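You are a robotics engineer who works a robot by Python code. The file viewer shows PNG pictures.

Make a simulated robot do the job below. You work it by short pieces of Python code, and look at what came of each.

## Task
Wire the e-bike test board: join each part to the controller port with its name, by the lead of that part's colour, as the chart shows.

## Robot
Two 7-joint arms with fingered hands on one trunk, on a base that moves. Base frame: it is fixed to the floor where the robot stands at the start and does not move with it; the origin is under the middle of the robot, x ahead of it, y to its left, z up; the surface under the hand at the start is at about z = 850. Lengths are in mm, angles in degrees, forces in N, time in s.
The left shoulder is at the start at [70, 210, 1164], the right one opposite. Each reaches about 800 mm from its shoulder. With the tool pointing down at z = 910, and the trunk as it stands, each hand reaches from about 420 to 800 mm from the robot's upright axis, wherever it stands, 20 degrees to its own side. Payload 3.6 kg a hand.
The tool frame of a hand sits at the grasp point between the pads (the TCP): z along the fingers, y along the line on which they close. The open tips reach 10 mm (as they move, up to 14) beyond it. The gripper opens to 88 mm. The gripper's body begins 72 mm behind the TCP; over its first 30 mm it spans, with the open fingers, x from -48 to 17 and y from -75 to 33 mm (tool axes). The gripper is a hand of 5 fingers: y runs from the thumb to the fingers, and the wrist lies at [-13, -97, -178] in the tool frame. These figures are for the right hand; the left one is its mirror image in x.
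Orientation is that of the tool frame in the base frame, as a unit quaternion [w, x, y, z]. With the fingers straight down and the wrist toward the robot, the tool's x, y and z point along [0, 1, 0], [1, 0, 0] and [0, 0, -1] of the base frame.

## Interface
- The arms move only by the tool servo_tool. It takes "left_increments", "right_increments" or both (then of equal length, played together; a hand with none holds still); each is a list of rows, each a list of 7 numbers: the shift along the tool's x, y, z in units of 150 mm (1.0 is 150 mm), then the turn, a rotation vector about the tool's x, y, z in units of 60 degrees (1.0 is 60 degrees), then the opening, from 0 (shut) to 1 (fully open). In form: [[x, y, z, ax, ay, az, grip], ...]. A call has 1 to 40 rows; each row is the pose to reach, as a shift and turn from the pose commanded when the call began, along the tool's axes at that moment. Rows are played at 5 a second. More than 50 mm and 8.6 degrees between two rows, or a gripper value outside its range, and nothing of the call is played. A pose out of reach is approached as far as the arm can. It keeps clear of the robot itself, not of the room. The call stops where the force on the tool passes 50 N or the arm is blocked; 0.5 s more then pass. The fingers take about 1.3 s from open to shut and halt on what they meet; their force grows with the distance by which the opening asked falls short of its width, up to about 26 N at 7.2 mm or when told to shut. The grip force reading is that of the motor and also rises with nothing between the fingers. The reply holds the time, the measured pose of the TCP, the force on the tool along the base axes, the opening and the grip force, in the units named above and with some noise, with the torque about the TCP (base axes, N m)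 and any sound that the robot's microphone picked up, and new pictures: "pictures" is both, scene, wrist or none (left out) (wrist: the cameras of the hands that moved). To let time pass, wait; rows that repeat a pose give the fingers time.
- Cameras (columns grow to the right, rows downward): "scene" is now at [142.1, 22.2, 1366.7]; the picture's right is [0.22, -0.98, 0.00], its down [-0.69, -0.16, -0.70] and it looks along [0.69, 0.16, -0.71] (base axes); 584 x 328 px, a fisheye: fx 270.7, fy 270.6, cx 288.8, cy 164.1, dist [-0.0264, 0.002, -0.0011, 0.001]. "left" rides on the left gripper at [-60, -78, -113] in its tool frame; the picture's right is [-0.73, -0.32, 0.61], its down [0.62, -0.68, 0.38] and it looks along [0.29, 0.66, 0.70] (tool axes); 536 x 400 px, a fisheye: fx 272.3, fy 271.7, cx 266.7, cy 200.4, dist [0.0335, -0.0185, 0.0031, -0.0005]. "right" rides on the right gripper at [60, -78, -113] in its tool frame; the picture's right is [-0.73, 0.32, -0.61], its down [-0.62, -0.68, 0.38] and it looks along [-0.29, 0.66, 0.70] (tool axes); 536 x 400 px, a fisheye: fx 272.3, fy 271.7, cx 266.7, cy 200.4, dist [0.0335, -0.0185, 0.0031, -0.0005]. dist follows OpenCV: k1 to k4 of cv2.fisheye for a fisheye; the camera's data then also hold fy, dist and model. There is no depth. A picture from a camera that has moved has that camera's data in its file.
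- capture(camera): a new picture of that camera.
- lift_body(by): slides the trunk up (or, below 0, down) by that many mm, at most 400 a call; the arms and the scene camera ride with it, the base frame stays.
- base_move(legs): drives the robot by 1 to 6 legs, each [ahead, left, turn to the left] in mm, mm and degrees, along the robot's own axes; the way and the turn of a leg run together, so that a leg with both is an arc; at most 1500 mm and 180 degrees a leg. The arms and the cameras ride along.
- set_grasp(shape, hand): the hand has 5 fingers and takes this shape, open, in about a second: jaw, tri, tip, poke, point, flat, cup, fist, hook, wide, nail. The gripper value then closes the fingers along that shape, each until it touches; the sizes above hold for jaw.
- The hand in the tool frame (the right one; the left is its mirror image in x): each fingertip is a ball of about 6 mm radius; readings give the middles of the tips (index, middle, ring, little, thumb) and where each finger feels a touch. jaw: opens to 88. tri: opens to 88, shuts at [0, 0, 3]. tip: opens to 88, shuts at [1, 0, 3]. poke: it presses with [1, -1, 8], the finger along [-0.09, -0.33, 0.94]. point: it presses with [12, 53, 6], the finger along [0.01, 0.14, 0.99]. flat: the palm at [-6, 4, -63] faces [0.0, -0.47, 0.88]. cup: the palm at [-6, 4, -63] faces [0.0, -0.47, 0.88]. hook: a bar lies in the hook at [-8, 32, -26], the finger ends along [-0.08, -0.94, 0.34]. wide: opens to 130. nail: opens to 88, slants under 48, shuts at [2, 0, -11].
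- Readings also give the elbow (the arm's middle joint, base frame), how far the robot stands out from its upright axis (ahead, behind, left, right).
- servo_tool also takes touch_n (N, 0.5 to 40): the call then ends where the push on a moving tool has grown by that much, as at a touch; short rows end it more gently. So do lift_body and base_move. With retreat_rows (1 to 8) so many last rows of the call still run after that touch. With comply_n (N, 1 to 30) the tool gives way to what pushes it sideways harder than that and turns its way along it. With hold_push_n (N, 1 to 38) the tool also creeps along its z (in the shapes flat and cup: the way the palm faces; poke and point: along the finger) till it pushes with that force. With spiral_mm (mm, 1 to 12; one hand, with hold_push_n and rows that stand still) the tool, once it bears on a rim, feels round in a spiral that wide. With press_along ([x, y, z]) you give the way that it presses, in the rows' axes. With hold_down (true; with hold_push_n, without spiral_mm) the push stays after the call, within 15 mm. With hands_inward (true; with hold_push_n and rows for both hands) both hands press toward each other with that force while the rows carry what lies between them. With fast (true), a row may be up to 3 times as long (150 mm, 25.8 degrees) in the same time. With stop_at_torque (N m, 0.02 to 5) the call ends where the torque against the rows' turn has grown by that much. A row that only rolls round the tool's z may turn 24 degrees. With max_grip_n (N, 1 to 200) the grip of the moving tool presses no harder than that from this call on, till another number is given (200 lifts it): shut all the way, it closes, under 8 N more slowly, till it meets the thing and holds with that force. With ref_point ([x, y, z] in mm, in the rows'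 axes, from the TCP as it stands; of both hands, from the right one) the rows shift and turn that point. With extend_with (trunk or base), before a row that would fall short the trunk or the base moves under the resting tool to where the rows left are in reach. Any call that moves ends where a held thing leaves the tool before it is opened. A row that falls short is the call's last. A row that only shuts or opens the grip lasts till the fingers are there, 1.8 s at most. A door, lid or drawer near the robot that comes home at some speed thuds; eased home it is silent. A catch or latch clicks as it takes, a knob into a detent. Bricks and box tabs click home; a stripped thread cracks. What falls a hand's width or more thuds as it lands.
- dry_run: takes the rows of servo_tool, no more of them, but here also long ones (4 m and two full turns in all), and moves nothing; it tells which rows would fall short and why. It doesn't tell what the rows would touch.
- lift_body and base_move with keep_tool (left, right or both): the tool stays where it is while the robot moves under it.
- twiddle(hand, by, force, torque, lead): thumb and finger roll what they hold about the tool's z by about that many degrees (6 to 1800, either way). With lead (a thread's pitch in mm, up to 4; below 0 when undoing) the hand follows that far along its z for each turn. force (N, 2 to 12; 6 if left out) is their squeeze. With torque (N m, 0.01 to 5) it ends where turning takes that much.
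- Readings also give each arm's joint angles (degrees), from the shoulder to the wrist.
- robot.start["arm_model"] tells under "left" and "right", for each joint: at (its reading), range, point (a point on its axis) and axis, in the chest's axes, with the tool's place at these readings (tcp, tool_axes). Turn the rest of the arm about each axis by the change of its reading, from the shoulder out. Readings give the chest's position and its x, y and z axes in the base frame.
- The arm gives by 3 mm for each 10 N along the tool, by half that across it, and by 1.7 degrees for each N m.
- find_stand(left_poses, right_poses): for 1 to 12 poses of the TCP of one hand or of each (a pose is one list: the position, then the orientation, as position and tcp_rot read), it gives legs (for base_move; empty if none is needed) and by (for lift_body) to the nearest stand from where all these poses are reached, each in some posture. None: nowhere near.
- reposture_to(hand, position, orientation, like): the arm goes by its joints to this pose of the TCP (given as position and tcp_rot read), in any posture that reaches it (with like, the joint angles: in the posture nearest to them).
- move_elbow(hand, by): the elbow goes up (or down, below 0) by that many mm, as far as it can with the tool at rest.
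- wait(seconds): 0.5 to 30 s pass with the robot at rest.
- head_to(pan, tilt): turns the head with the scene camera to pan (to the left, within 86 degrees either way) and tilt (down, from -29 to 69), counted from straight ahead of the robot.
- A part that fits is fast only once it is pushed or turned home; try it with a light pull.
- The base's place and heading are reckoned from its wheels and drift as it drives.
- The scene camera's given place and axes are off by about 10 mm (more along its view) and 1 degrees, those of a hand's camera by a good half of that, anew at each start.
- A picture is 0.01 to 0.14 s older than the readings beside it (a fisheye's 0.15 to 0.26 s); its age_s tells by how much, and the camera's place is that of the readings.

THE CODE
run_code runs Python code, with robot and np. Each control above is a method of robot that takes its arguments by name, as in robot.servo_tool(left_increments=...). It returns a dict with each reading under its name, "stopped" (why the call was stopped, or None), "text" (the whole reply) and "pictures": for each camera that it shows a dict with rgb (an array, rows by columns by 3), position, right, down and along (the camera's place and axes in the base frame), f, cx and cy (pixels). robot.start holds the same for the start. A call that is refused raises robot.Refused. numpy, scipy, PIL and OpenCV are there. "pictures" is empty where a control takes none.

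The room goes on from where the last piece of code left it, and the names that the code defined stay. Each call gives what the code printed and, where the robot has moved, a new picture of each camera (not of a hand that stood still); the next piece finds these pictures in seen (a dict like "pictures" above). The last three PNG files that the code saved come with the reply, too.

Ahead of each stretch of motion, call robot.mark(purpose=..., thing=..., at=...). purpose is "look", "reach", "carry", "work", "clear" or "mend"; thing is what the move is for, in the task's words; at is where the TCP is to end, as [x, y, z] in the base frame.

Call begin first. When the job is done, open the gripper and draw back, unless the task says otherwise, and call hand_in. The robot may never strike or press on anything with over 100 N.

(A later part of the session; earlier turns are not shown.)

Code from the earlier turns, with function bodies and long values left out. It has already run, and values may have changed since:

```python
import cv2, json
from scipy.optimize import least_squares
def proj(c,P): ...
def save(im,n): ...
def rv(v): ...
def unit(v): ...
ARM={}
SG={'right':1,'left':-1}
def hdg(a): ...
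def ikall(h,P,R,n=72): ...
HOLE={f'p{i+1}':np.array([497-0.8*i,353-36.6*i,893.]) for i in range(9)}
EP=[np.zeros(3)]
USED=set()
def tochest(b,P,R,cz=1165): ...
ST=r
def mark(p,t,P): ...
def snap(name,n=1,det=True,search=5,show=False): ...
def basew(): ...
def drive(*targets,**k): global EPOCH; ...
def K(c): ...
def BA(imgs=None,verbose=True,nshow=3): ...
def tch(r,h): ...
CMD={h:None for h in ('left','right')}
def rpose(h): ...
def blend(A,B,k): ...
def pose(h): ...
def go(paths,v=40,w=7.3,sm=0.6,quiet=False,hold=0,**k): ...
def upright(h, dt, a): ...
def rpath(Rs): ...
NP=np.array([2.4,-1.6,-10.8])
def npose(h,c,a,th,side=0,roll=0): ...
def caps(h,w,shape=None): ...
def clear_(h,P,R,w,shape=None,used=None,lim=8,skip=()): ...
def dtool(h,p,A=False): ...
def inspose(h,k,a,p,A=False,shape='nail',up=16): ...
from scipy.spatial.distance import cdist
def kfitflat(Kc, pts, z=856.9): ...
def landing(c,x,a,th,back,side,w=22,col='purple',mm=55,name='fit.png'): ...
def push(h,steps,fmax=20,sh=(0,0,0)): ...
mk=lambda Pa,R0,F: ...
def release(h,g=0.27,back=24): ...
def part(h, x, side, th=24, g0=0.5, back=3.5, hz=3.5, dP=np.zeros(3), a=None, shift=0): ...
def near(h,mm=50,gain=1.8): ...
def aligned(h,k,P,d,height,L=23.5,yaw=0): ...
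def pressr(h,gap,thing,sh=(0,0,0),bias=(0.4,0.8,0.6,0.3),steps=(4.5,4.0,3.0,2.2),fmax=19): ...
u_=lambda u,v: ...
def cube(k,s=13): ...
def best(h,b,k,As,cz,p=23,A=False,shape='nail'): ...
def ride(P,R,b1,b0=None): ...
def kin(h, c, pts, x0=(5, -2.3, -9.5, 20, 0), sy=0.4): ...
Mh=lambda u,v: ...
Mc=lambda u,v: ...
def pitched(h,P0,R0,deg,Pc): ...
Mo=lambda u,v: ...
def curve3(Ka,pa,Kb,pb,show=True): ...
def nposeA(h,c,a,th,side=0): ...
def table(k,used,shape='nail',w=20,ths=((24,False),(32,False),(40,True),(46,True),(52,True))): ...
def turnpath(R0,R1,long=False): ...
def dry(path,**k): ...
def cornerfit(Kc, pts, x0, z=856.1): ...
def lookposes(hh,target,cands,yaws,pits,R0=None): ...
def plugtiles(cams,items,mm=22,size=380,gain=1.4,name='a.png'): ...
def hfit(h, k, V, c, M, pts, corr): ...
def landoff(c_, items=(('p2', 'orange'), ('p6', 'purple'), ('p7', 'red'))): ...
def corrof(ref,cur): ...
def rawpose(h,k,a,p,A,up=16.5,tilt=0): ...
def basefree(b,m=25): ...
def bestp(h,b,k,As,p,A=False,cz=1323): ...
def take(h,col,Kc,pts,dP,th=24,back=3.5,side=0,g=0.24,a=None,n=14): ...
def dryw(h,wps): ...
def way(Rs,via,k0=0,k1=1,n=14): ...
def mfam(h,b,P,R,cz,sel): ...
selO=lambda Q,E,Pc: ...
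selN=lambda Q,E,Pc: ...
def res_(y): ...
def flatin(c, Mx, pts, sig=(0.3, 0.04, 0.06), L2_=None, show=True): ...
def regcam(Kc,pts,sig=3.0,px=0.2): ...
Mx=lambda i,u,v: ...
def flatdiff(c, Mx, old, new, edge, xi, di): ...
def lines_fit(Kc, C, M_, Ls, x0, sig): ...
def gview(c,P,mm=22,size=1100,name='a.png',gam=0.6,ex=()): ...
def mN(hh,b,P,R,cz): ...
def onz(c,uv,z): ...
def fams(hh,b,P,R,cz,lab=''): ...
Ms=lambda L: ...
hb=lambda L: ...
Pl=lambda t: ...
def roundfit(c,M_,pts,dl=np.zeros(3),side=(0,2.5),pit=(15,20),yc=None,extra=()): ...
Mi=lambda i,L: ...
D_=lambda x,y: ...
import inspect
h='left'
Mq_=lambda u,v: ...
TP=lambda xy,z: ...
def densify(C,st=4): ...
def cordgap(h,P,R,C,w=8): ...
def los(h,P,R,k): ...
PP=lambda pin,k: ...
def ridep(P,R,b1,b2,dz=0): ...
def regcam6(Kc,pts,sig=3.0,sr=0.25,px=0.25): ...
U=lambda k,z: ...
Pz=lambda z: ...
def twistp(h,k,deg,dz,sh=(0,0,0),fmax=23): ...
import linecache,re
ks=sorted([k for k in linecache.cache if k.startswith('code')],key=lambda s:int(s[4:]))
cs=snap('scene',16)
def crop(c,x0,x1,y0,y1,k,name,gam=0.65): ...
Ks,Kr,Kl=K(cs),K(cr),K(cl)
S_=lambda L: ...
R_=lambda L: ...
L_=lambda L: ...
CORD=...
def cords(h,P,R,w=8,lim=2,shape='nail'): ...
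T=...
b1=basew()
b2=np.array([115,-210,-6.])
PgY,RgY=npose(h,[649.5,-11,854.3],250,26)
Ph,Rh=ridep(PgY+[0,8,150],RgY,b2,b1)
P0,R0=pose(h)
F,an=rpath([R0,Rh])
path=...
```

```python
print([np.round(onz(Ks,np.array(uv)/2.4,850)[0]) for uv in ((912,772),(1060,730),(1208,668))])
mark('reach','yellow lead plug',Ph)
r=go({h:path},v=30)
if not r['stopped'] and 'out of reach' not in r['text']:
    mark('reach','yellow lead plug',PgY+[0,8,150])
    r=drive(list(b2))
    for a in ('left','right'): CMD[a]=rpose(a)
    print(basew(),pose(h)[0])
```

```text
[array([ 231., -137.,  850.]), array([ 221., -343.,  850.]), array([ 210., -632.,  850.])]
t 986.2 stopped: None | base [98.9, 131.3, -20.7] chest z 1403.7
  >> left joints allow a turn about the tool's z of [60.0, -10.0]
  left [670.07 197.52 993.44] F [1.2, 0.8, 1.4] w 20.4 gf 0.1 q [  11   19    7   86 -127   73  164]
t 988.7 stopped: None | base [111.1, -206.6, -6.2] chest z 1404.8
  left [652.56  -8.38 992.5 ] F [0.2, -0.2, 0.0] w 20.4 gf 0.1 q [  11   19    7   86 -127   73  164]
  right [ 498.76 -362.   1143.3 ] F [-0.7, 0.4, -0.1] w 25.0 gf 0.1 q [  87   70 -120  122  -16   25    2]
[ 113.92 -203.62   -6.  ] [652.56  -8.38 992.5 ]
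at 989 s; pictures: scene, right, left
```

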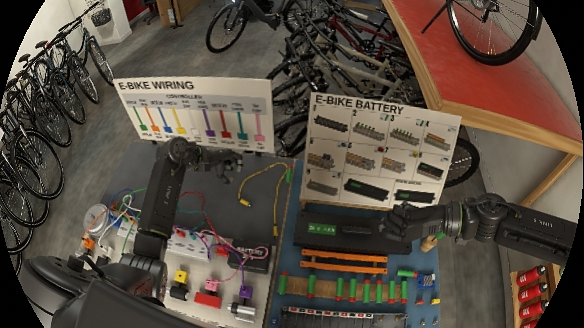

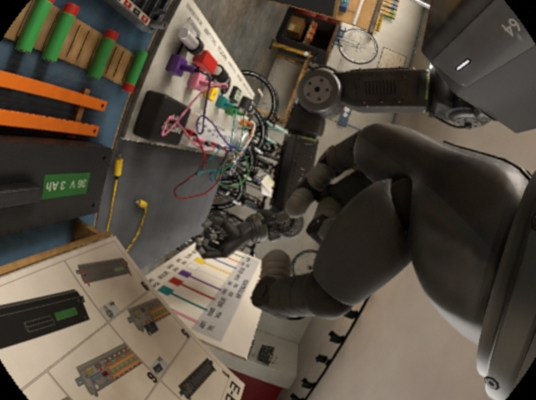

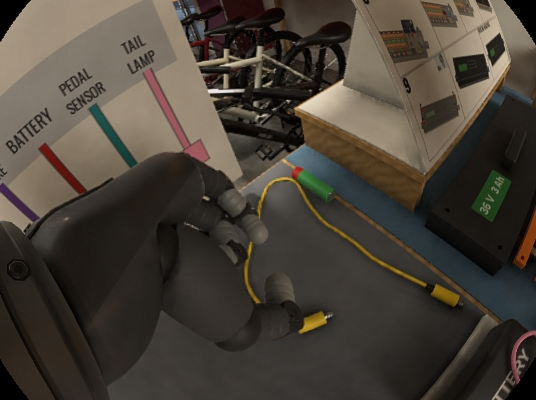

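```python
cs=snap('scene',8,search=8); cl=snap('left',3); cr=snap('right',4,search=8); print(list(cs['obs']),list(cr['obs'])); BA(verbose=False); print(EP[-1])
print('elbow',ST['left_elbow'])
ex=[HOLE[k]+[0,0,36] for k in USED if k in HOLE]+[HOLE['yellow'],HOLE['p4']]
Ma=gview(cs,np.array([420,150,900.]),mm=260,size=1300,ex=ex,gam=0.8,name='s.png')
P4,R4=inspose(h,'p4',92,28,up=19)
F,an=rpath([RgY,R4]); print(an)
wp=[(PgY+[0,0,70],RgY),(PgY,RgY),(PgY+[0,0,90],F(0.1)),(np.array([620,40,1010.]),F(0.4)),(np.array([560,150,1025.]),F(0.75)),(np.array([505,235,1010.]),F(1)),(P4+[0,0,40],R4),(P4,R4)]
print(dryw(h,wp))
for P,R in wp: fams(h,basew(),P,R,1404,cords(h,P,R,lim=15))
```

```text
['yellow'] ['yellow']
[1.43 4.14 0.2 ]
elbow [299.1, 84.1, 1128.6]
90.15923660262912
left hand would fall short: row 4, 5, 6, 7, 8 (row 4: joint 5, 7 at its end (1 is at the shoulder); short by 11.0 mm and 4.0 degrees; another posture of the arm reaches the last pose; with extend_with the robot looks for a place from which the rows are in reach)
 | out+ m36 [54, 50, -102, 71, -30, 12, 135] | out- m58 [35, 49, -68, 71, 105, -22, -17] | in+ m10 [14, 5, 21, 71, -138, 70, 144] | in- m10 [14, 5, 21, 71, 42, -70, -36]
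 | out+ m37 [32, 36, -64, 48, -56, 26, 134] | out- m37 [24, 31, -39, 48, 98, -34, -39] | in+ m21 [20, 5, 25, 48, -136, 60, 129] | in- m21 [20, 5, 25, 48, 44, -60, -51]
 | out+ m33 [66, 51, -114, 82, -123, 8, -128] | out- m59 [42, 53, -78, 82, 67, -22, 24] | in+ m9 [12, 1, 20, 82, -150, 72, 150] | in- m9 [12, 1, 20, 82, 30, -72, -30]
 | out+ m13 [55, 64, -88, 109, -151, 54, -121] | out- m29 [69, 63, -105, 109, 29, -51, 66]
 | out- m2 [93, 60, -145, 120, 15, -78, 82]
 | out+ m7 [-25, 36, -5, 114, 141, 74, -161] | out- m20 [-24, 17, 8, 114, -45, -61, 3]
white:idx2-6 | out+ m15 [-25, 33, -6, 102, 135, 66, -153] | out- m33 [-23, 11, 13, 102, -53, -48, 9] | in+ m0 [166, 125, 146, 102, 148, 81, -133] | in- m22 [-20, 0, 22, 102, -54, -38, -2]
white:ring-6 teal:palm-12 purple:palm-4 | out+ m21 [-22, 28, -6, 93, 128, 59, -149] | out- m34 [-21, 12, 10, 93, -60, -46, 19] | in+ m2 [-18, 2, 20, 93, 116, 36, -169] | in- m24 [-18, 2, 20, 93, -64, -36, 11]
at 989 s; pictures: scene, s.png
```

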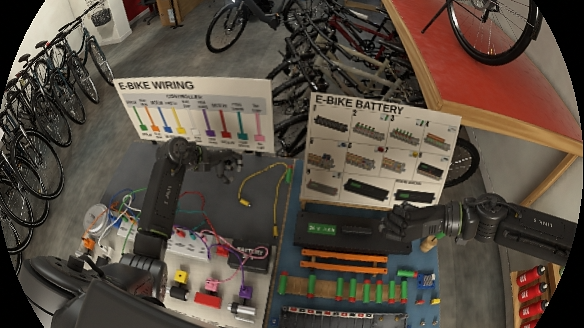

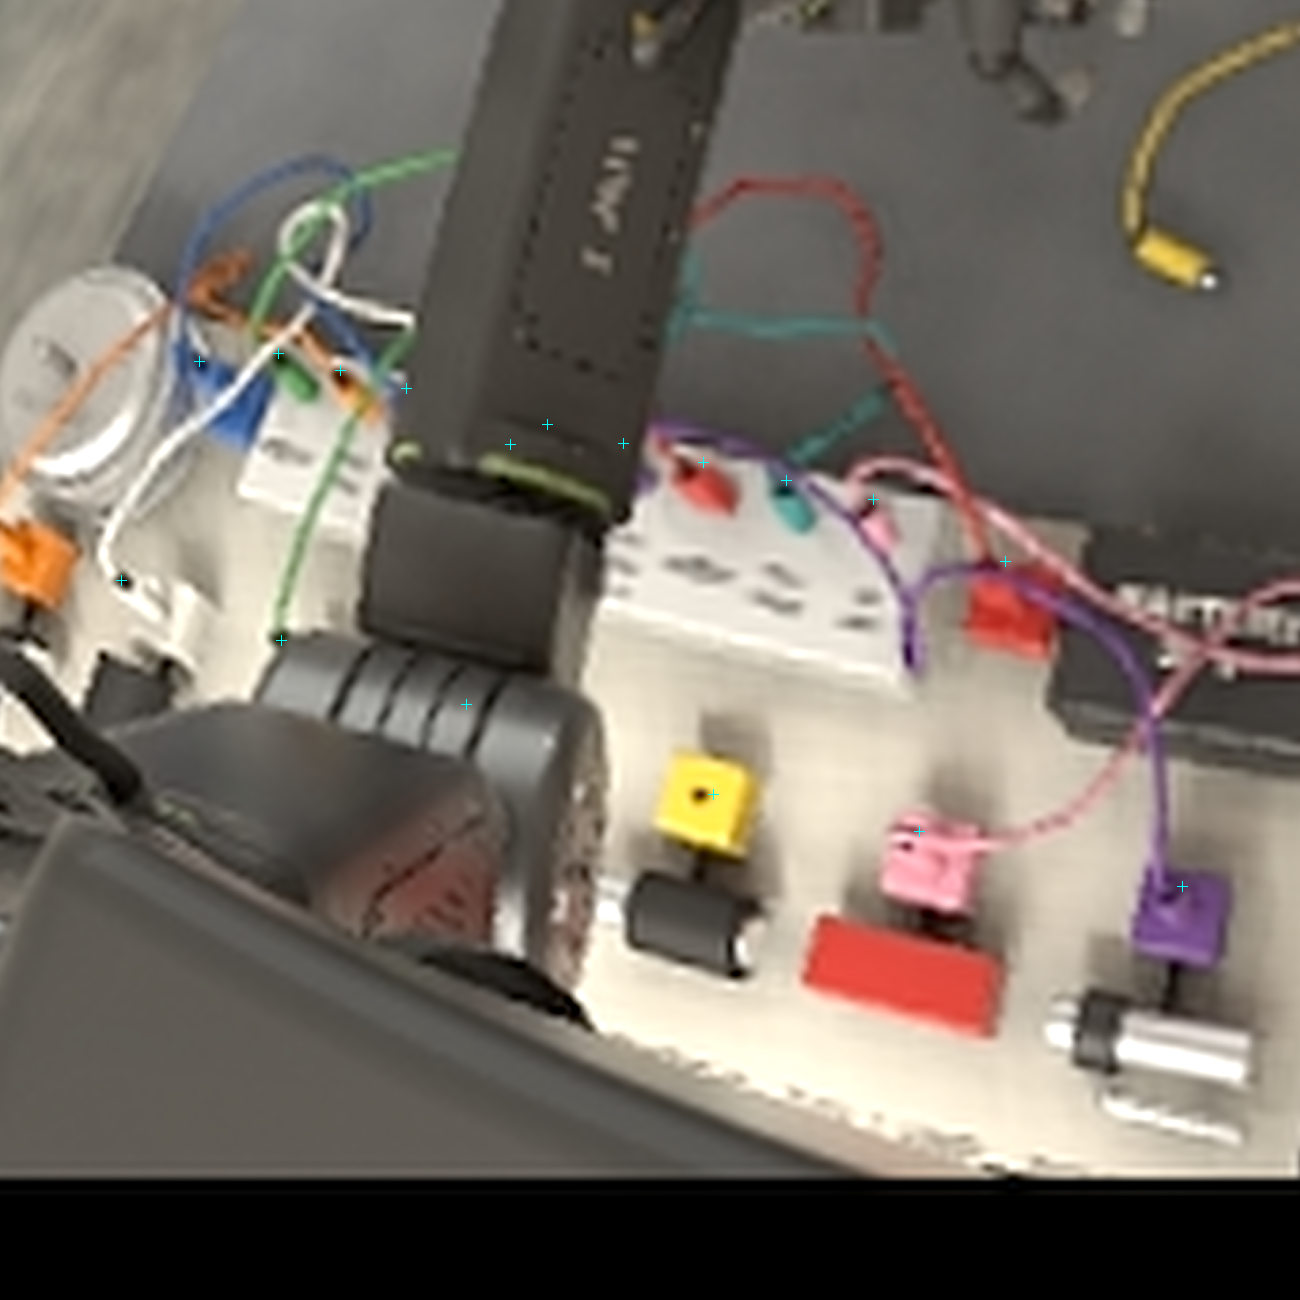

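```python
pts=[(HOLE['yellow'],Ma(700,795))]+[(HOLE[k]+[0,0,32],Ma(*u)) for k,u in (('p2',(343,378)),('p7',(688,472)),('p8',(782,490)),('white',(124,582)),('pink',(906,846)),('purple',(1165,893)),('green',(280,637)))]
def epfit(c,pts):
    e=c['ep']; 
    def res(y):
        EP[e]=y.copy(); return (proj(K(c),[p for p,u in pts])-np.array([u for p,u in pts])).ravel()/np.repeat([0.15]+[0.4]*(len(pts)-1),2)
    s=least_squares(res,EP[e].copy(),diff_step=None,x_scale=[1,1,0.1]); EP[e]=s.x.copy(); print(s.x,np.round(s.fun.reshape(-1,2),1).tolist())
epfit(cs,pts); print(basew(),pose(h)[0])
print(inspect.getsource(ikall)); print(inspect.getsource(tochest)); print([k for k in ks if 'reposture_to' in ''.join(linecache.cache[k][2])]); print(ARM['left'].keys()); print([j['range'] for j in robot.start['arm_model']['left']['joints']] if 'joints' in robot.start['arm_model']['left'] else robot.start['arm_model']['left'])
src=inspect.getsource(BA); print(src[:1800])
```

```text
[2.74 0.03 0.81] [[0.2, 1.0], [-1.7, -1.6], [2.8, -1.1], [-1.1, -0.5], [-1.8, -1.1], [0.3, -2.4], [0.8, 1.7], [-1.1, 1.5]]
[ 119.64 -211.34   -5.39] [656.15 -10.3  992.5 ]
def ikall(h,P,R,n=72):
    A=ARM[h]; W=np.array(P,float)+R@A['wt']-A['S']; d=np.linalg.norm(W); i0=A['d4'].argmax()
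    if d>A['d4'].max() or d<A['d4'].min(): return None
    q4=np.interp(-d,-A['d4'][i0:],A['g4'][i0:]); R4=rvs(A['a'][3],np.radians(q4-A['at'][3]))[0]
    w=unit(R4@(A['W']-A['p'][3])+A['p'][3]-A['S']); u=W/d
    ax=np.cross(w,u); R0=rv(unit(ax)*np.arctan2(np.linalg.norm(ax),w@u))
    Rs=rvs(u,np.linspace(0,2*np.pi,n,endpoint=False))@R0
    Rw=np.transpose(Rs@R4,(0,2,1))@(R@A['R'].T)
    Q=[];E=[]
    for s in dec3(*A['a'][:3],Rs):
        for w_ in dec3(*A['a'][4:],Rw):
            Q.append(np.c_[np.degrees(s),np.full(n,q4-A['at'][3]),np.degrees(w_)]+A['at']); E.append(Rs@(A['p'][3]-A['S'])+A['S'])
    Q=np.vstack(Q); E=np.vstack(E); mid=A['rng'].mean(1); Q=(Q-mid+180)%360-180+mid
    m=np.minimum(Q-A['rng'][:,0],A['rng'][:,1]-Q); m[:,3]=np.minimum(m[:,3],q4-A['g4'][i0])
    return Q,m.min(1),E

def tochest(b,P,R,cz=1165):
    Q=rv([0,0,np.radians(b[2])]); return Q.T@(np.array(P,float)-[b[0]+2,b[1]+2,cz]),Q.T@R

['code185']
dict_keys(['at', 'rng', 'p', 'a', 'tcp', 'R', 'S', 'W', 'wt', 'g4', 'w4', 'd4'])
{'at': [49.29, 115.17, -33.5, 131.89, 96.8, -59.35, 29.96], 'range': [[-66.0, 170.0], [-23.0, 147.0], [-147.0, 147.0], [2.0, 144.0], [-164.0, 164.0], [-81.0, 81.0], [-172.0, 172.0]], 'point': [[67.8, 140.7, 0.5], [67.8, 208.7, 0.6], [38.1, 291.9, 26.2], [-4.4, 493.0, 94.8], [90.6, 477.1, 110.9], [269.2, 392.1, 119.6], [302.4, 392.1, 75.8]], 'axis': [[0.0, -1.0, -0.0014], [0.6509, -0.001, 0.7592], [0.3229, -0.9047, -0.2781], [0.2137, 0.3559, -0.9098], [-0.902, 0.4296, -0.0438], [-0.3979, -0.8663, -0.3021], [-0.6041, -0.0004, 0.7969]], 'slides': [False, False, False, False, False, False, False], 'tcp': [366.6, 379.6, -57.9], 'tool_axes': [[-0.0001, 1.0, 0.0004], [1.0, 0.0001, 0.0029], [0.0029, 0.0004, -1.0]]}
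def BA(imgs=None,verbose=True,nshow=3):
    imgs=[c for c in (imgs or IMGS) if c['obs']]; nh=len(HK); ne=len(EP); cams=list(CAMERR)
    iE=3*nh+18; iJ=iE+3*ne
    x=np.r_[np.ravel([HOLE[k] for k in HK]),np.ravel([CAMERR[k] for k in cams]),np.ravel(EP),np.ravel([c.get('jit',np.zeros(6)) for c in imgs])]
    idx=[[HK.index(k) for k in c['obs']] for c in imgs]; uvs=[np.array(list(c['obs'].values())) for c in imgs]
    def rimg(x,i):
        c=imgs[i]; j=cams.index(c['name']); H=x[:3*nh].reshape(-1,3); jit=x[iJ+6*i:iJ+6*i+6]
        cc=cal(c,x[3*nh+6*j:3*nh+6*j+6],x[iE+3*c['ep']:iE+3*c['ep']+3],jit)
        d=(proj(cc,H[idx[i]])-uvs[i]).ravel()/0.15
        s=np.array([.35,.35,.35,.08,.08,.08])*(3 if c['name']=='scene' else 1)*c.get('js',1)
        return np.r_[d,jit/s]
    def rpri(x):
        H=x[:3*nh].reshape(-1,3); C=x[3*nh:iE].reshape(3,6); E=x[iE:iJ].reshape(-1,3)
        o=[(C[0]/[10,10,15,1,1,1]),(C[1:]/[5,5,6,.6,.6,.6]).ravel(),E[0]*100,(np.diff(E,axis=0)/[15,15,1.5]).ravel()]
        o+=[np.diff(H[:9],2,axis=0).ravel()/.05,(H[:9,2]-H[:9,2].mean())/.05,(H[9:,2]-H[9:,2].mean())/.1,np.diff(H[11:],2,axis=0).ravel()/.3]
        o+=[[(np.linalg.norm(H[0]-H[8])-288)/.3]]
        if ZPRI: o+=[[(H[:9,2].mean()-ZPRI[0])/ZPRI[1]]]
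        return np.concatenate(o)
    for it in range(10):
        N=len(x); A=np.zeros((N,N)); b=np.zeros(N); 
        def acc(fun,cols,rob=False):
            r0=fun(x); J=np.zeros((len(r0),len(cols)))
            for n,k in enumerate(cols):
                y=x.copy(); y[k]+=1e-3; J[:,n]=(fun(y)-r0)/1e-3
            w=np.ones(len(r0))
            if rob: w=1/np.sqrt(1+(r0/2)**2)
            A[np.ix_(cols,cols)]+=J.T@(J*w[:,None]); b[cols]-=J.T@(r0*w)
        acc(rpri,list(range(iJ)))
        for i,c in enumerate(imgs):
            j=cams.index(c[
at 989 s; pictures: none, as the robot has not moved
```

```python
BA0=BA; BA=lambda *a,**k:None
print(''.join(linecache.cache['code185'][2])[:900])
def fkw(h,q,b=None,cz=1404):
    A=ARM[h]; b=basew() if b is None else b; R=np.eye(3); t=np.zeros(3); pts=[]
    for i in range(7):
        pts.append(R@A['p'][i]+t); Ri=rv(unit(np.array(A['a'][i]))*np.radians(q[i]-A['at'][i])); t=t+R@(A['p'][i]-Ri@A['p'][i]); R=R@Ri
    Q=rv([0,0,np.radians(b[2])]); o=np.array([b[0]+2,b[1]+2,cz])
    return o+Q@(R@A['tcp']+t),Q@R@A['R'],o+np.array(pts)@Q.T
q0=np.array(ST['left_joint angles'] if 'left_joint angles' in ST else ST['left_joint_angles']); print(q0,fkw(h,q0)[0],pose(h)[0])
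cY,KcY=cl,K(cl)
for q1 in ([35,49,-68,71,105,-22,-17],[50,60,-83,87,99,-21,2],[25,35,-40,70,70,-45,-20],[14,15,5,71,45,-65,-33]):
    print(q1)
    for s in np.linspace(0,1,9):
        P,R,J=fkw(h,q0+s*(np.array(q1)-q0)); X,r_,N=caps(h,20,'nail'); X=P+X@R.T
        print('  ',np.round(P),'minz %d maxx %d'%((X[:,2]-r_).min(),(X[:,0]+r_).max()),cords(h,P,R,w=20,lim=20))
```

```text
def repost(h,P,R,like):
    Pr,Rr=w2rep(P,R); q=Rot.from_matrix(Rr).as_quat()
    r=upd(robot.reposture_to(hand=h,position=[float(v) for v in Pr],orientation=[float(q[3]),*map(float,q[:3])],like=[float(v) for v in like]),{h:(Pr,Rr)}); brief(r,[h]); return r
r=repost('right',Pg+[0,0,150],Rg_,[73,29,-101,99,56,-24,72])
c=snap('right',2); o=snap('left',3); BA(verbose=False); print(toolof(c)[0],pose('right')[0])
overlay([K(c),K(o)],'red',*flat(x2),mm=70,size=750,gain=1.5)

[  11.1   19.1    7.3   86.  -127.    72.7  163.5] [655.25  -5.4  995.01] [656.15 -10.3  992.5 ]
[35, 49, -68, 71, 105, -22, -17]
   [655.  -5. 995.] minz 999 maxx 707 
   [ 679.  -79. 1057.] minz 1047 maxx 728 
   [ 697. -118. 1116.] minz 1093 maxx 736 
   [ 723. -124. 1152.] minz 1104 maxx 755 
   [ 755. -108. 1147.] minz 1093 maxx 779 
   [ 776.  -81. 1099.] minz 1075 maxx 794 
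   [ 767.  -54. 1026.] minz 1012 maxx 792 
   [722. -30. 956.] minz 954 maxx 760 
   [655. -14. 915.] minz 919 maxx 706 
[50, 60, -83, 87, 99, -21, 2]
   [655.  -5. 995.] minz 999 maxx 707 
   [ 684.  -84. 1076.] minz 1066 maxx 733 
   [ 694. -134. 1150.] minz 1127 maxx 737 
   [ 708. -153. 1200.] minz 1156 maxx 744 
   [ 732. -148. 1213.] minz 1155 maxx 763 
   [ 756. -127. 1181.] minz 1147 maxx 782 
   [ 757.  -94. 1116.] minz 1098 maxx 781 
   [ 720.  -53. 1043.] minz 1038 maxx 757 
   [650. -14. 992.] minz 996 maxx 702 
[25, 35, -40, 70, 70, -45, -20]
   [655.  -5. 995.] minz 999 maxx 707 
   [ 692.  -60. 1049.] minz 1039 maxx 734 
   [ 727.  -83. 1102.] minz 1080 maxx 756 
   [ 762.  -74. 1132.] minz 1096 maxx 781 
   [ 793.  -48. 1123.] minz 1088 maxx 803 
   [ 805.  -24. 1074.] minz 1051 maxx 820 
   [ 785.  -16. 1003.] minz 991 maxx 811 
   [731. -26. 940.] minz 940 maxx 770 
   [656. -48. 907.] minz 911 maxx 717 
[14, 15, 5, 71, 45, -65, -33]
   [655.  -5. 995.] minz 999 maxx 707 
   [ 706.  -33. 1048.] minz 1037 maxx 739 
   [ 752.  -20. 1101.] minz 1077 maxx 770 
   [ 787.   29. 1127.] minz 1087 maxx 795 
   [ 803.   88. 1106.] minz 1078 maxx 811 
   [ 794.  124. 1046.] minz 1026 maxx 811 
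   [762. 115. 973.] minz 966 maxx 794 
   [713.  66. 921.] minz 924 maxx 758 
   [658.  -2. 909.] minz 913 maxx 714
at 989 s; pictures: none, as the robot has not moved
```

```python
Pc_,Rc_=tochest(basew(),*pose(h),1404); Q,m,E=ikall(h,Pc_,Rc_,n=48)
k=np.where((Q[:,5]>0)&(m>0)&(E[:,1]>150))[0]
for i in k: print(np.round(Q[i]).astype(int),int(m[i]),np.round(E[i]+[0,0,1404]))
for qa in ([65,60,-103,87,-105,12,200],):pass
for i in k:
    if -135<Q[i,2]<-60:
        q0_=Q[i]; q1=np.array([35,49,-68,71,105,-22,-17]); L=[fkw(h,q0_+s*(q1-q0_))[0] for s in np.linspace(0,1,9)]; L=np.array(L); print(np.round(q0_).astype(int),L.min(0).round(),L.max(0).round())
```

```text
[  69   58 -110   85  -53   12  164] 8 [ 236.  456. 1331.]
[  77   56 -123   85  -25    9  141] 24 [ 250.  450. 1348.]
[  84   53 -134   85   16    8  104] 13 [ 265.  442. 1365.]
[  89   49 -144   85   48   11   78] 3 [ 280.  431. 1380.]
[ 89  -6 143  85 125  70  72] 4 [ 374.  192. 1377.]
[ 86 -10 137  85 129  74  75] 7 [ 371.  174. 1362.]
[ 82 -14 130  85 133  78  79] 3 [ 366.  158. 1345.]
[  13   11   15   85 -134   79  158] 2 [ 163.  275. 1119.]
[  12   16   10   85 -130   75  162] 6 [ 157.  298. 1123.]
[  11   21    4   85 -125   71  165] 7 [ 152.  320. 1130.]
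[  11   26   -1   85 -121   66  168] 3 [ 150.  342. 1139.]
[  11   31   -7   85 -117   62  171] 1 [ 149.  362. 1150.]
[  69   58 -110   85  -53   12  164] [655. -23. 915.] [ 719.    7. 1000.]
[  77   56 -123   85  -25    9  141] [655. -22. 915.] [710.  -4. 994.]
[  84   53 -134   85   16    8  104] [655. -27. 915.] [695. -10. 993.]
at 989 s; pictures: none, as the robot has not moved
```

```python
pc=NP*[SG[h],1,1]
def via_path(a,V1,V2,V3,kk=(0.08,0.5)):
    Rv=upright(h,dtool(h,26),a); F1,a1=rpath([RgY,Rv]); F2,a2=rpath([Rv,R4])
    W=[(PgY+RgY@pc+[0,0,60],RgY),(PgY+RgY@pc,RgY),(PgY+RgY@pc+[0,0,60],F1(kk[0])),(V1,F1(kk[1])),(V2,Rv),(V3,F2(0.6)),(HOLE['p4']+[4,-6,110],R4),(HOLE['p4']+[0,0,55],R4),(HOLE['p4']+[0,0,19],R4)]
    return [(np.array(p,float)-R@pc,R) for p,R in W],a1,a2
for a in (-20,-5,10,25,40):
    for V1,V2,V3 in (([645,5,975],[620,50,1010],[555,160,1015]),([645,20,975],[630,110,1010],[560,210,1020])):
        wp,a1,a2=via_path(a,V1,V2,V3); print(a,V2,round(a1),round(a2),dryw(h,wp)[:140])
```

```text
-20 [620, 50, 1010] 120 112 left hand would fall short: row 7, 8, 9 (row 7: the arm would meet the robot's body; short by 64.0 mm and 30.0 degrees; another posture of t
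-20 [630, 110, 1010] 120 112 left hand would fall short: row 7, 8, 9 (row 7: the arm would meet the robot's body; short by 39.0 mm and 24.0 degrees; another posture of t
-5 [620, 50, 1010] 112 97 left hand would fall short: row 7, 8, 9 (row 7: the arm would meet the robot's body; short by 76.0 mm and 31.0 degrees; another posture of t
-5 [630, 110, 1010] 112 97 left hand would fall short: row 7, 8, 9 (row 7: the arm would meet the robot's body; short by 45.0 mm and 24.0 degrees; another posture of t
10 [620, 50, 1010] 104 82 left hand would fall short: row 7, 8, 9 (row 7: the arm would meet the robot's body; short by 97.0 mm and 34.0 degrees; another posture of t
10 [630, 110, 1010] 104 82 every row is in reach
25 [620, 50, 1010] 98 67 left hand would fall short: row 6, 7, 8, 9 (row 6: the arm would meet the robot's body; short by 28.0 mm and 9.0 degrees; another posture of
25 [630, 110, 1010] 98 67 left hand would fall short: row 7, 8, 9 (row 7: the arm would meet the robot's body; short by 70.0 mm and 27.0 degrees; another posture of t
40 [620, 50, 1010] 94 52 left hand would fall short: row 5, 6, 7, 8, 9 (row 5: joint 5 at its end (1 is at the shoulder); short by 53.0 mm and 37.0 degrees; another 
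40 [630, 110, 1010] 94 52 left hand would fall short: row 6, 7, 8, 9 (row 6: the arm would meet the robot's body; short by 37.0 mm and 10.0 degrees; another posture o
at 989 s; pictures: scene
```

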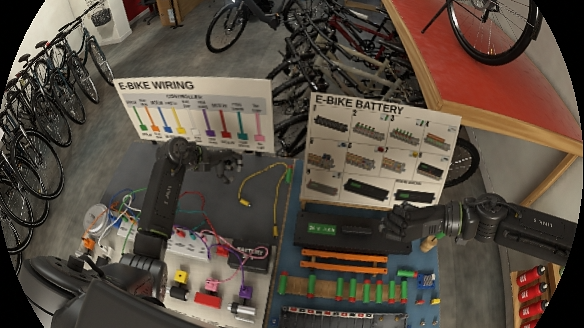

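```python
def swv(bb,P,R,cz=1404):
    Pc_,Rc_=tochest(np.array(bb,float),P,R,cz); o=ikall(h,Pc_,Rc_,n=72)
    if o is None: return 'far'
    Q,m,E=o; k=np.where((Q[:,5]<0)&(m>8)&(Q[:,2]<60)&(Q[:,2]>-140))[0]
    if not len(k): return 'none'
    i=k[Q[k,1].argmax()]; j=k[m[k].argmax()]
    return 'best m%d q2 %d E%s | max q2 %d (m%d)'%(m[j],Q[j,1],np.round(E[j]).astype(int).tolist(),Q[i,1],m[i])
for bb in (basew(),[60,-211,-5],[0,-211,-5],[60,-260,0],[120,-280,0],[60,-280,-10],[120,-300,10],[60,-211,10]):
    for a in (80,92):
        P,R=inspose(h,'p4',a,30,up=19); print(np.round(bb),a,swv(bb,P,R),' HI ',swv(bb,P+[0,0,85],R))
```

```text
[ 120. -211.   -5.] 80 best m38 q2 17 E[-40, 307, -271] | max q2 62 (m8)  HI  best m29 q2 7 E[-53, 259, -278] | max q2 67 (m8)
[ 120. -211.   -5.] 92 best m35 q2 12 E[-16, 280, -287] | max q2 46 (m9)  HI  best m31 q2 9 E[-33, 269, -284] | max q2 41 (m9)
[  60 -211   -5] 80 best m44 q2 21 E[15, 322, -281] | max q2 60 (m9)  HI  best m37 q2 15 E[-2, 300, -285] | max q2 70 (m8)
[  60 -211   -5] 92 best m35 q2 14 E[41, 292, -295] | max q2 48 (m9)  HI  best m30 q2 9 E[29, 268, -299] | max q2 43 (m8)
[   0 -211   -5] 80 best m44 q2 22 E[74, 327, -284] | max q2 55 (m16)  HI  best m38 q2 18 E[56, 312, -289] | max q2 67 (m10)
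[   0 -211   -5] 92 best m36 q2 13 E[103, 283, -296] | max q2 50 (m8)  HI  best m31 q2 8 E[92, 262, -302] | max q2 46 (m8)
[  60 -260    0] 80 best m48 q2 25 E[48, 343, -276] | max q2 59 (m18)  HI  best m43 q2 21 E[28, 327, -281] | max q2 71 (m15)
[  60 -260    0] 92 best m39 q2 19 E[71, 312, -289] | max q2 55 (m10)  HI  best m34 q2 11 E[61, 277, -300] | max q2 60 (m9)
[ 120 -280    0] 80 best m45 q2 23 E[-4, 338, -270] | max q2 65 (m16)  HI  best m38 q2 17 E[-23, 314, -274] | max q2 79 (m13)
[ 120 -280    0] 92 best m41 q2 21 E[17, 325, -280] | max q2 62 (m8)  HI  best m37 q2 15 E[0, 302, -285] | max q2 68 (m8)
[  60 -280  -10] 80 best m45 q2 24 E[-3, 343, -267] | max q2 68 (m17)  HI  best m41 q2 21 E[-25, 333, -265] | max q2 83 (m15)
[  60 -280  -10] 92 best m42 q2 19 E[23, 320, -283] | max q2 65 (m11)  HI  best m36 q2 16 E[6, 309, -284] | max q2 76 (m8)
[ 120 -300   10] 80 best m52 q2 31 E[60, 367, -264] | max q2 57 (m23)  HI  best m44 q2 25 E[34, 343, -274] | max q2 70 (m21)
[ 120 -300   10] 92 best m44 q2 21 E[75, 323, -285] | max q2 53 (m15)  HI  best m37 q2 18 E[57, 309, -291] | max q2 65 (m10)
[  60 -211   10] 80 best m42 q2 19 E[94, 305, -291] | max q2 45 (m15)  HI  best m37 q2 17 E[76, 297, -294] | max q2 56 (m10)
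[  60 -211   10] 92 best m34 q2 11 E[113, 267, -298] | max q2 40 (m8)  HI  best m29 q2 8 E[98, 256, -302] | max q2 39 (m9)
at 989 s; pictures: none, as the robot has not moved
```

```python
for q in ([20,5,25,48,-136,60,129],[20,12,10,48,-125,58,131]):
    P,R,J=fkw(h,np.array(q,float)); seg=J[3]+np.outer(np.linspace(0,1,20),J[6]-J[3]); print(np.round(J[3]),np.round(J[6]),{k:int(cdist(seg,C).min()) for k,C in CORD.items()})
M_=gview(cl,np.array([649,-15,857.]),mm=60,size=900,ex=[np.array([649,-15,857.])])
```

```text
[ 341.   19. 1128.] [613.  69. 954.] {'green': 152, 'white': 160, 'teal': 93, 'purple': 62, 'blue': 235, 'orange': 269, 'red': 96, 'pink': 62}
[ 344.   49. 1134.] [626.  73. 969.] {'green': 151, 'white': 157, 'teal': 92, 'purple': 73, 'blue': 233, 'orange': 266, 'red': 99, 'pink': 81}
at 989 s; pictures: a.png
```

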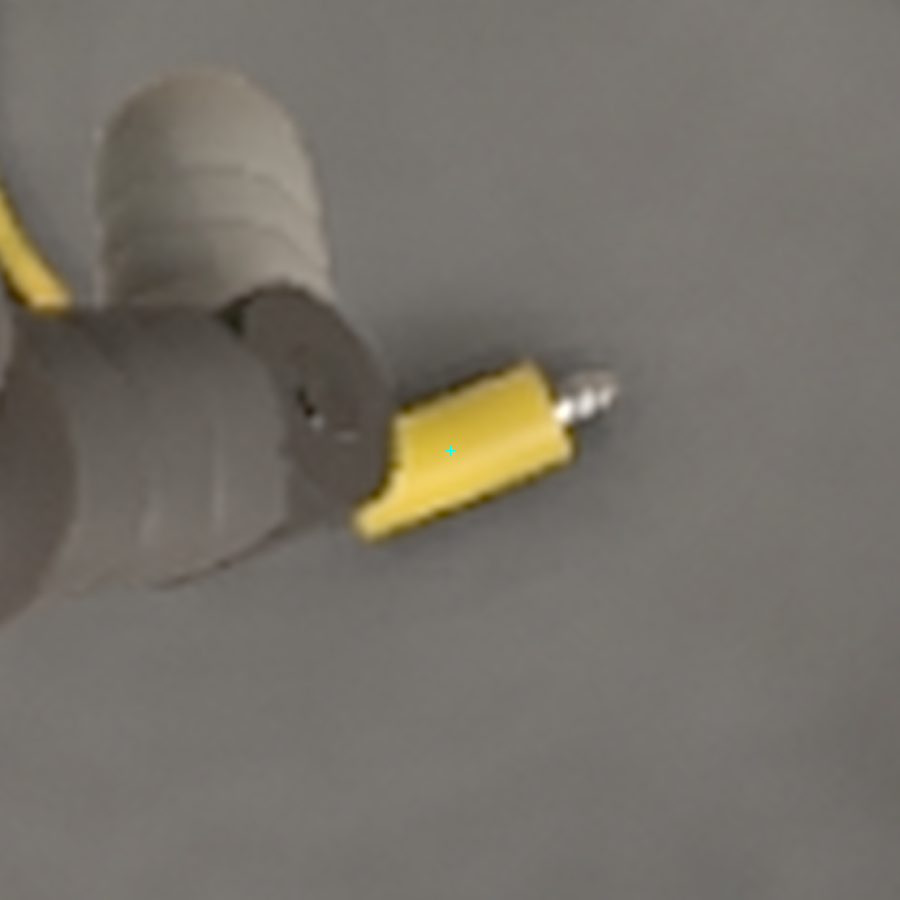

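```python
x,s1=kfitflat(K(cl),[(23.8,M_(622,385)),(14,M_(553,411)),(-14,M_(352,490))]); print(x,s1)
Pg,Rg_=npose(h,np.r_[x[:2],854.3]-5*hdg(x[3]),x[3],26)
path=[(Pg+[1,2,70],Rg_,0.24),(Pg+[0,0,20],Rg_,0.24)]; print(dry({h:path},v=22))
mark('reach','yellow lead plug',Pg)
r=go({h:path},v=22); print(ST['left_elbow'])
c,Kc,dP,M_=near(h)
```

```text
[648.66 -14.96 856.8  247.04] 0.9810843694925514
(True, 'every row is in reach')
t 990.9 stopped: None | base [111.1, -206.6, -6.2] chest z 1404.3
  >> left joints allow a turn about the tool's z of [20.0, -30.0]
  left [651.36 -13.6  863.62] F [-0.3, 0.3, 0.0] w 20.4 gf 0.0 q [  17   16    5   54 -120   58  137]
[323.3, 59.7, 1132.1]
pinch [650.49 -11.57 875.8 ] dP [ 0.36  0.98 -1.43]
at 991 s; pictures: scene, right, left, fit.png
```

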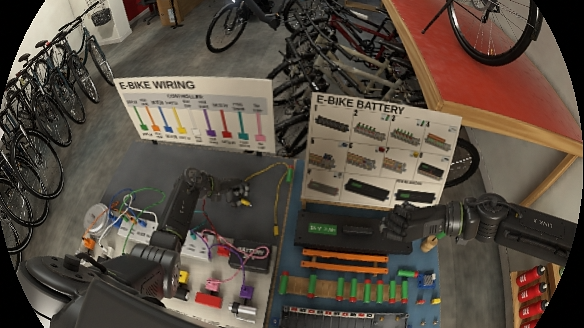

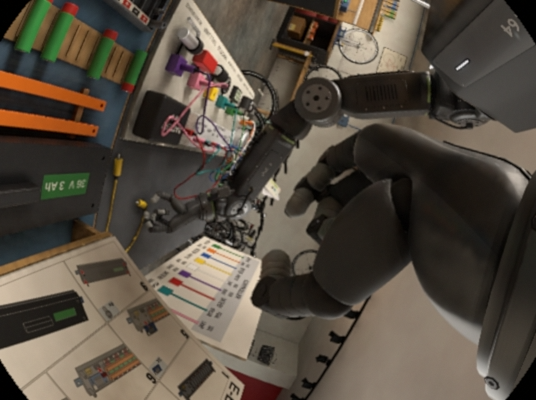

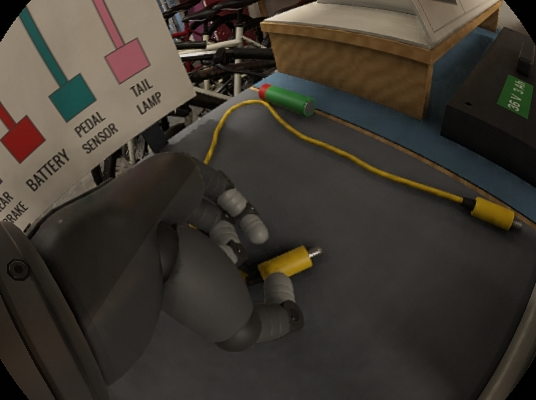

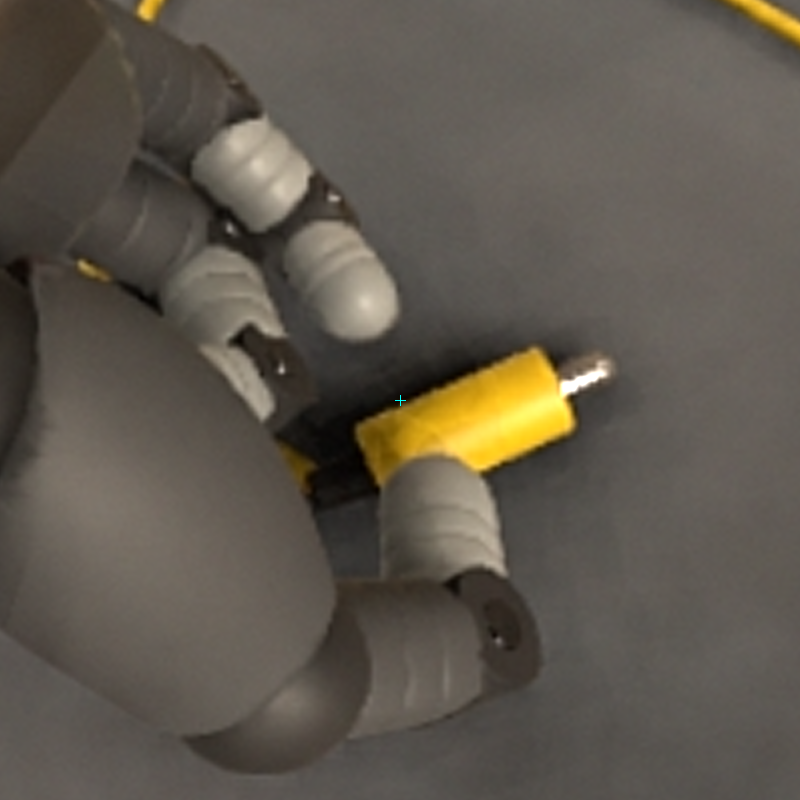

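```python
xi,di=take(h,'yellow',Kc,[(23.8,M_(620,363)),(14,M_(560,387)),(-14,M_(373,461)),(-22,M_(312,484))],dP,th=26,back=5,side=0,g=0.24,n=16)
```

```text
[650.59 -18.34 856.8  244.67] 1.01
t 992.9 stopped: stopped in row 6 (left hand): the force on the tool changed by as much as was asked; the commanded pose now lies on the row's line, as far along as the tool got | base [111.1, -206.6, -6.2] chest z 1404.2
  >> left joints allow a turn about the tool's z of [10.0, -30.0]
  >> stopped in row 6 (left hand) the force on the tool changed by as much as was asked; the commanded pose now lies on the row's line, as far along as the tool got
  left [654.93 -16.42 847.3 ] F [0.2, -0.6, 0.8] w 21.8 gf 0.0 q [  21   15    5   45 -118   57  130]
pinch z 858.1 [0.2, -0.6, 0.8] None
   w 7.7 gf 16.1 tips [-5.3, 8.4, -10.2] [-1.9, -11.9, -12.0] touch [[-4.9, 3.7, -10.3], None, None, None, [-1.1, -8.7, -11.3]]
   F [-2.3, -0.5, 2.8] None [654.45 -17.63 845.7 ] t 995.0
  xi [-5.09 -1.79 -9.27 25.84  1.45] out 1.1 along 4.4 w 7.2 touch [[-2.4, 6.0, -9.5], [-1.5, -7.8, -12.6]]
at 996 s; pictures: scene, left, fit.png
```

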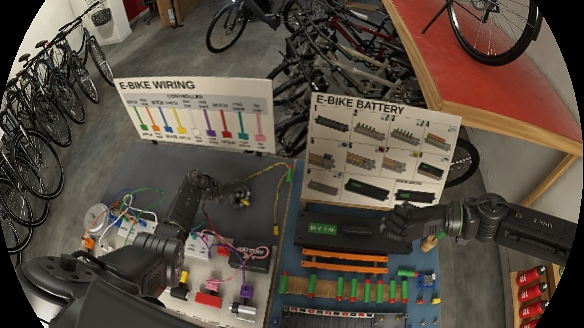

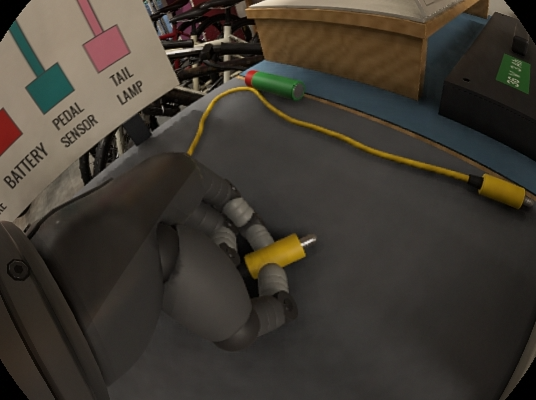

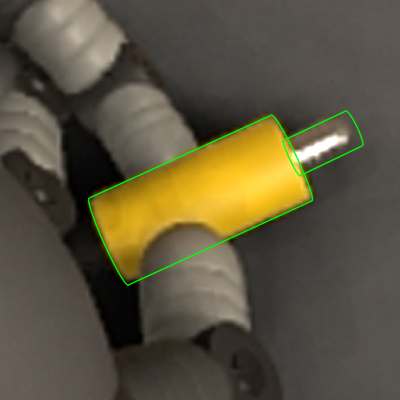

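```python
P0,R0=pose(h); pin0=P0+R0@pc
def via_path(a,af,V1,V2,V3,ah,kk=(0.08,0.5),hov=103):
    Rv=upright(h,dtool(h,26),a); F1,a1=rpath([R0,Rv]); Rh_=upright(h,dtool(h,27),ah); Rf=upright(h,dtool(h,28),af); F2,a2=rpath([Rv,Rh_])
    W=[(pin0+[0,0,20],R0),(pin0+[0,4,60],F1(kk[0])),(V1,F1(kk[1])),(V2,Rv),(V3,F2(0.6)),(HOLE['p4']+[3,-3,hov],Rh_),(HOLE['p4']+[0,0,55],Rf),(HOLE['p4']+[0,0,19],upright(h,dtool(h,33),af))]
    return [(np.array(p,float)-R@pc,R) for p,R in W]
res_={}
for a in (0,10,20,30):
  for V1,V2,V3 in (([648,30,975],[630,110,1005],[560,205,1015]),([650,40,975],[640,150,1008],[565,225,1020])):
    for ah in (65,84):
        t=dryw(h,via_path(a,84,V1,V2,V3,ah)); print(a,V2,ah,t[:120].replace('left hand would fall short',''))
```

```text
0 [630, 110, 1005] 65 every row is in reach
0 [630, 110, 1005] 84 every row is in reach
0 [640, 150, 1008] 65 every row is in reach
0 [640, 150, 1008] 84 every row is in reach
10 [630, 110, 1005] 65 every row is in reach
10 [630, 110, 1005] 84 every row is in reach
10 [640, 150, 1008] 65 every row is in reach
10 [640, 150, 1008] 84 every row is in reach
20 [630, 110, 1005] 65 every row is in reach
20 [630, 110, 1005] 84 every row is in reach
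20 [640, 150, 1008] 65 every row is in reach
20 [640, 150, 1008] 84 every row is in reach
30 [630, 110, 1005] 65 every row is in reach
30 [630, 110, 1005] 84 every row is in reach
30 [640, 150, 1008] 65 every row is in reach
30 [640, 150, 1008] 84 every row is in reach
at 997 s; pictures: scene
```

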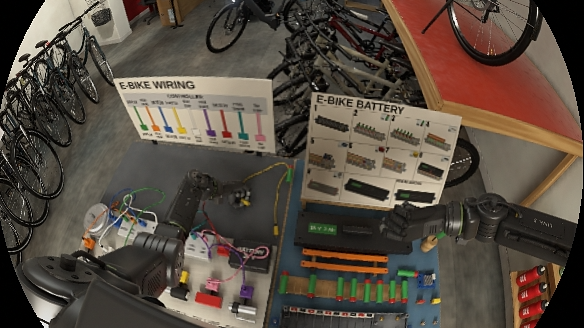

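```python
wp=via_path(12,84,[648,35,978],[630,115,1010],[552,200,1020],75)
def sweep(wp,n=6):
    for (Pa,Ra),(Pb,Rb) in zip(wp,wp[1:]):
        o=set()
        for s in np.linspace(0,1,n)[1:]:
            P,R=blend((Pa,Ra),(Pb,Rb),s); t=cords(h,P,R,lim=8)
            pl=np.array([P+R@(xi[:3]+di*u) for u in (-20,0,14,24)]); t2=[k+str(int(cdist(pl,C).min())) for k,C in CORD.items() if cdist(pl,C).min()<15]
            if t or t2: o.add(t+' '+' '.join(t2))
        print(np.round(Pb+Rb@pc),o)
sweep(wp)
pathA=[(P,R,0) for P,R in wp[:4]]; print(dry({h:pathA},v=18))
mark('carry','yellow lead to throttle port',wp[-1][0])
r=go({h:pathA},v=18); tch(r,h); print(ST['left_elbow'])
```

```text
[654. -11. 917.] set()
[648.  35. 978.] set()
[ 630.  115. 1010.] set()
[ 552.  200. 1020.] set()
[ 497.  240. 1000.] set()
[494. 243. 952.] {'white:idx25 ', 'white:idx2-5 ', 'white:idx2-3 '}
[494. 243. 916.] {'white:mid-8 teal:palm7 ', 'white:ring-6 teal:palm0 purple:palm6 ', 'white:ring-9 teal:palm-4 purple:palm2 ', 'white:mid-4 teal:palm3 ', 'white:mid-3 '}
(True, 'every row is in reach')
t 1001.4 stopped: None | base [111.1, -206.6, -6.2] chest z 1404.5
  >> left_touch [[-3.0, 4.5, -10.6], None, None, None, [-2.2, -7.3, -11.8]]
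  >> left joints allow a turn about the tool's z of [120.0, -90.0]
  left [ 640.73  115.86 1007.21] F [-0.9, 0.2, -0.4] w 6.6 gf 7.0 q [-17  34  10  95 -84  30  39]
   w 6.6 gf 7.0 tips [-3.1, 8.3, -10.2] [-2.6, -12.9, -11.8] touch [[-3.0, 4.5, -10.6], None, None, None, [-2.2, -7.3, -11.8]]
[178.1, 169.3, 1154.1]
at 1002 s; pictures: scene, left
```

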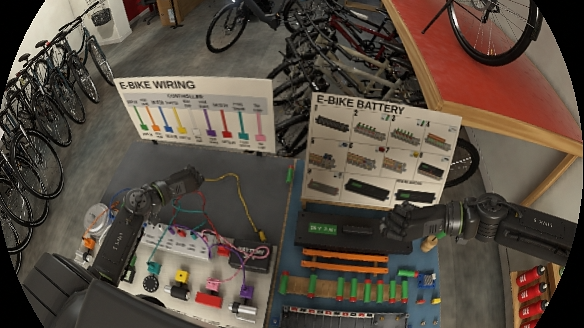

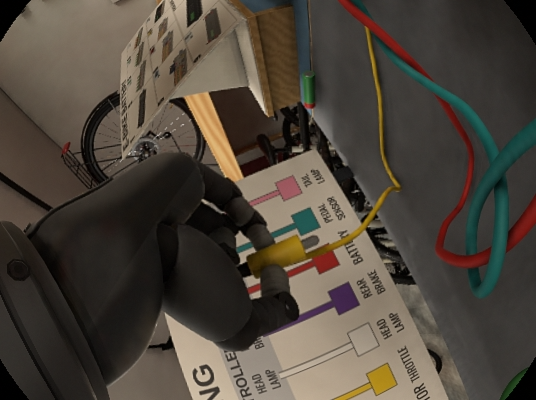

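```python
pathB=[(P,R,0) for P,R in wp[4:6]]
P5,R5=inspose(h,'p4',82,27,up=84); pathB.append((P5,R5,0))
ok,t=dry({h:pathB+[(wp[6][0],wp[6][1],0),(wp[7][0],wp[7][1],0)]},v=16); print(ok,t)
if ok:
    r=go({h:pathB},v=16); tch(r,h); print(ST['left_elbow'])
    c=snap(h,4,search=8); print(list(c['obs']))
    M_=gview(c,HOLE['p4']+[0,0,45],mm=75,size=1200,ex=[HOLE['p4']]+[HOLE[k]+[0,0,z] for k in ('p3','p5','p6','p2') for z in (0,27)])
```

```text
True every row is in reach
t 1006.3 stopped: None | base [111.1, -206.6, -6.2] chest z 1404.9
  >> left_touch [[-3.4, 5.3, -10.4], None, None, None, [-2.0, -8.7, -12.2]]
  >> left joints allow a turn about the tool's z of [90.0, -140.0]
  left [496.42 252.92 977.16] F [0.1, -0.7, 0.4] w 6.9 gf 7.9 q [-33  27   7 108 -46 -48  16]
   w 6.9 gf 7.9 tips [-3.7, 8.0, -10.3] [-2.3, -11.4, -12.2] touch [[-3.4, 5.3, -10.4], None, None, None, [-2.0, -8.7, -12.2]]
[95.1, 146.3, 1158.1]
[]
at 1006 s; pictures: scene, left, a.png
```

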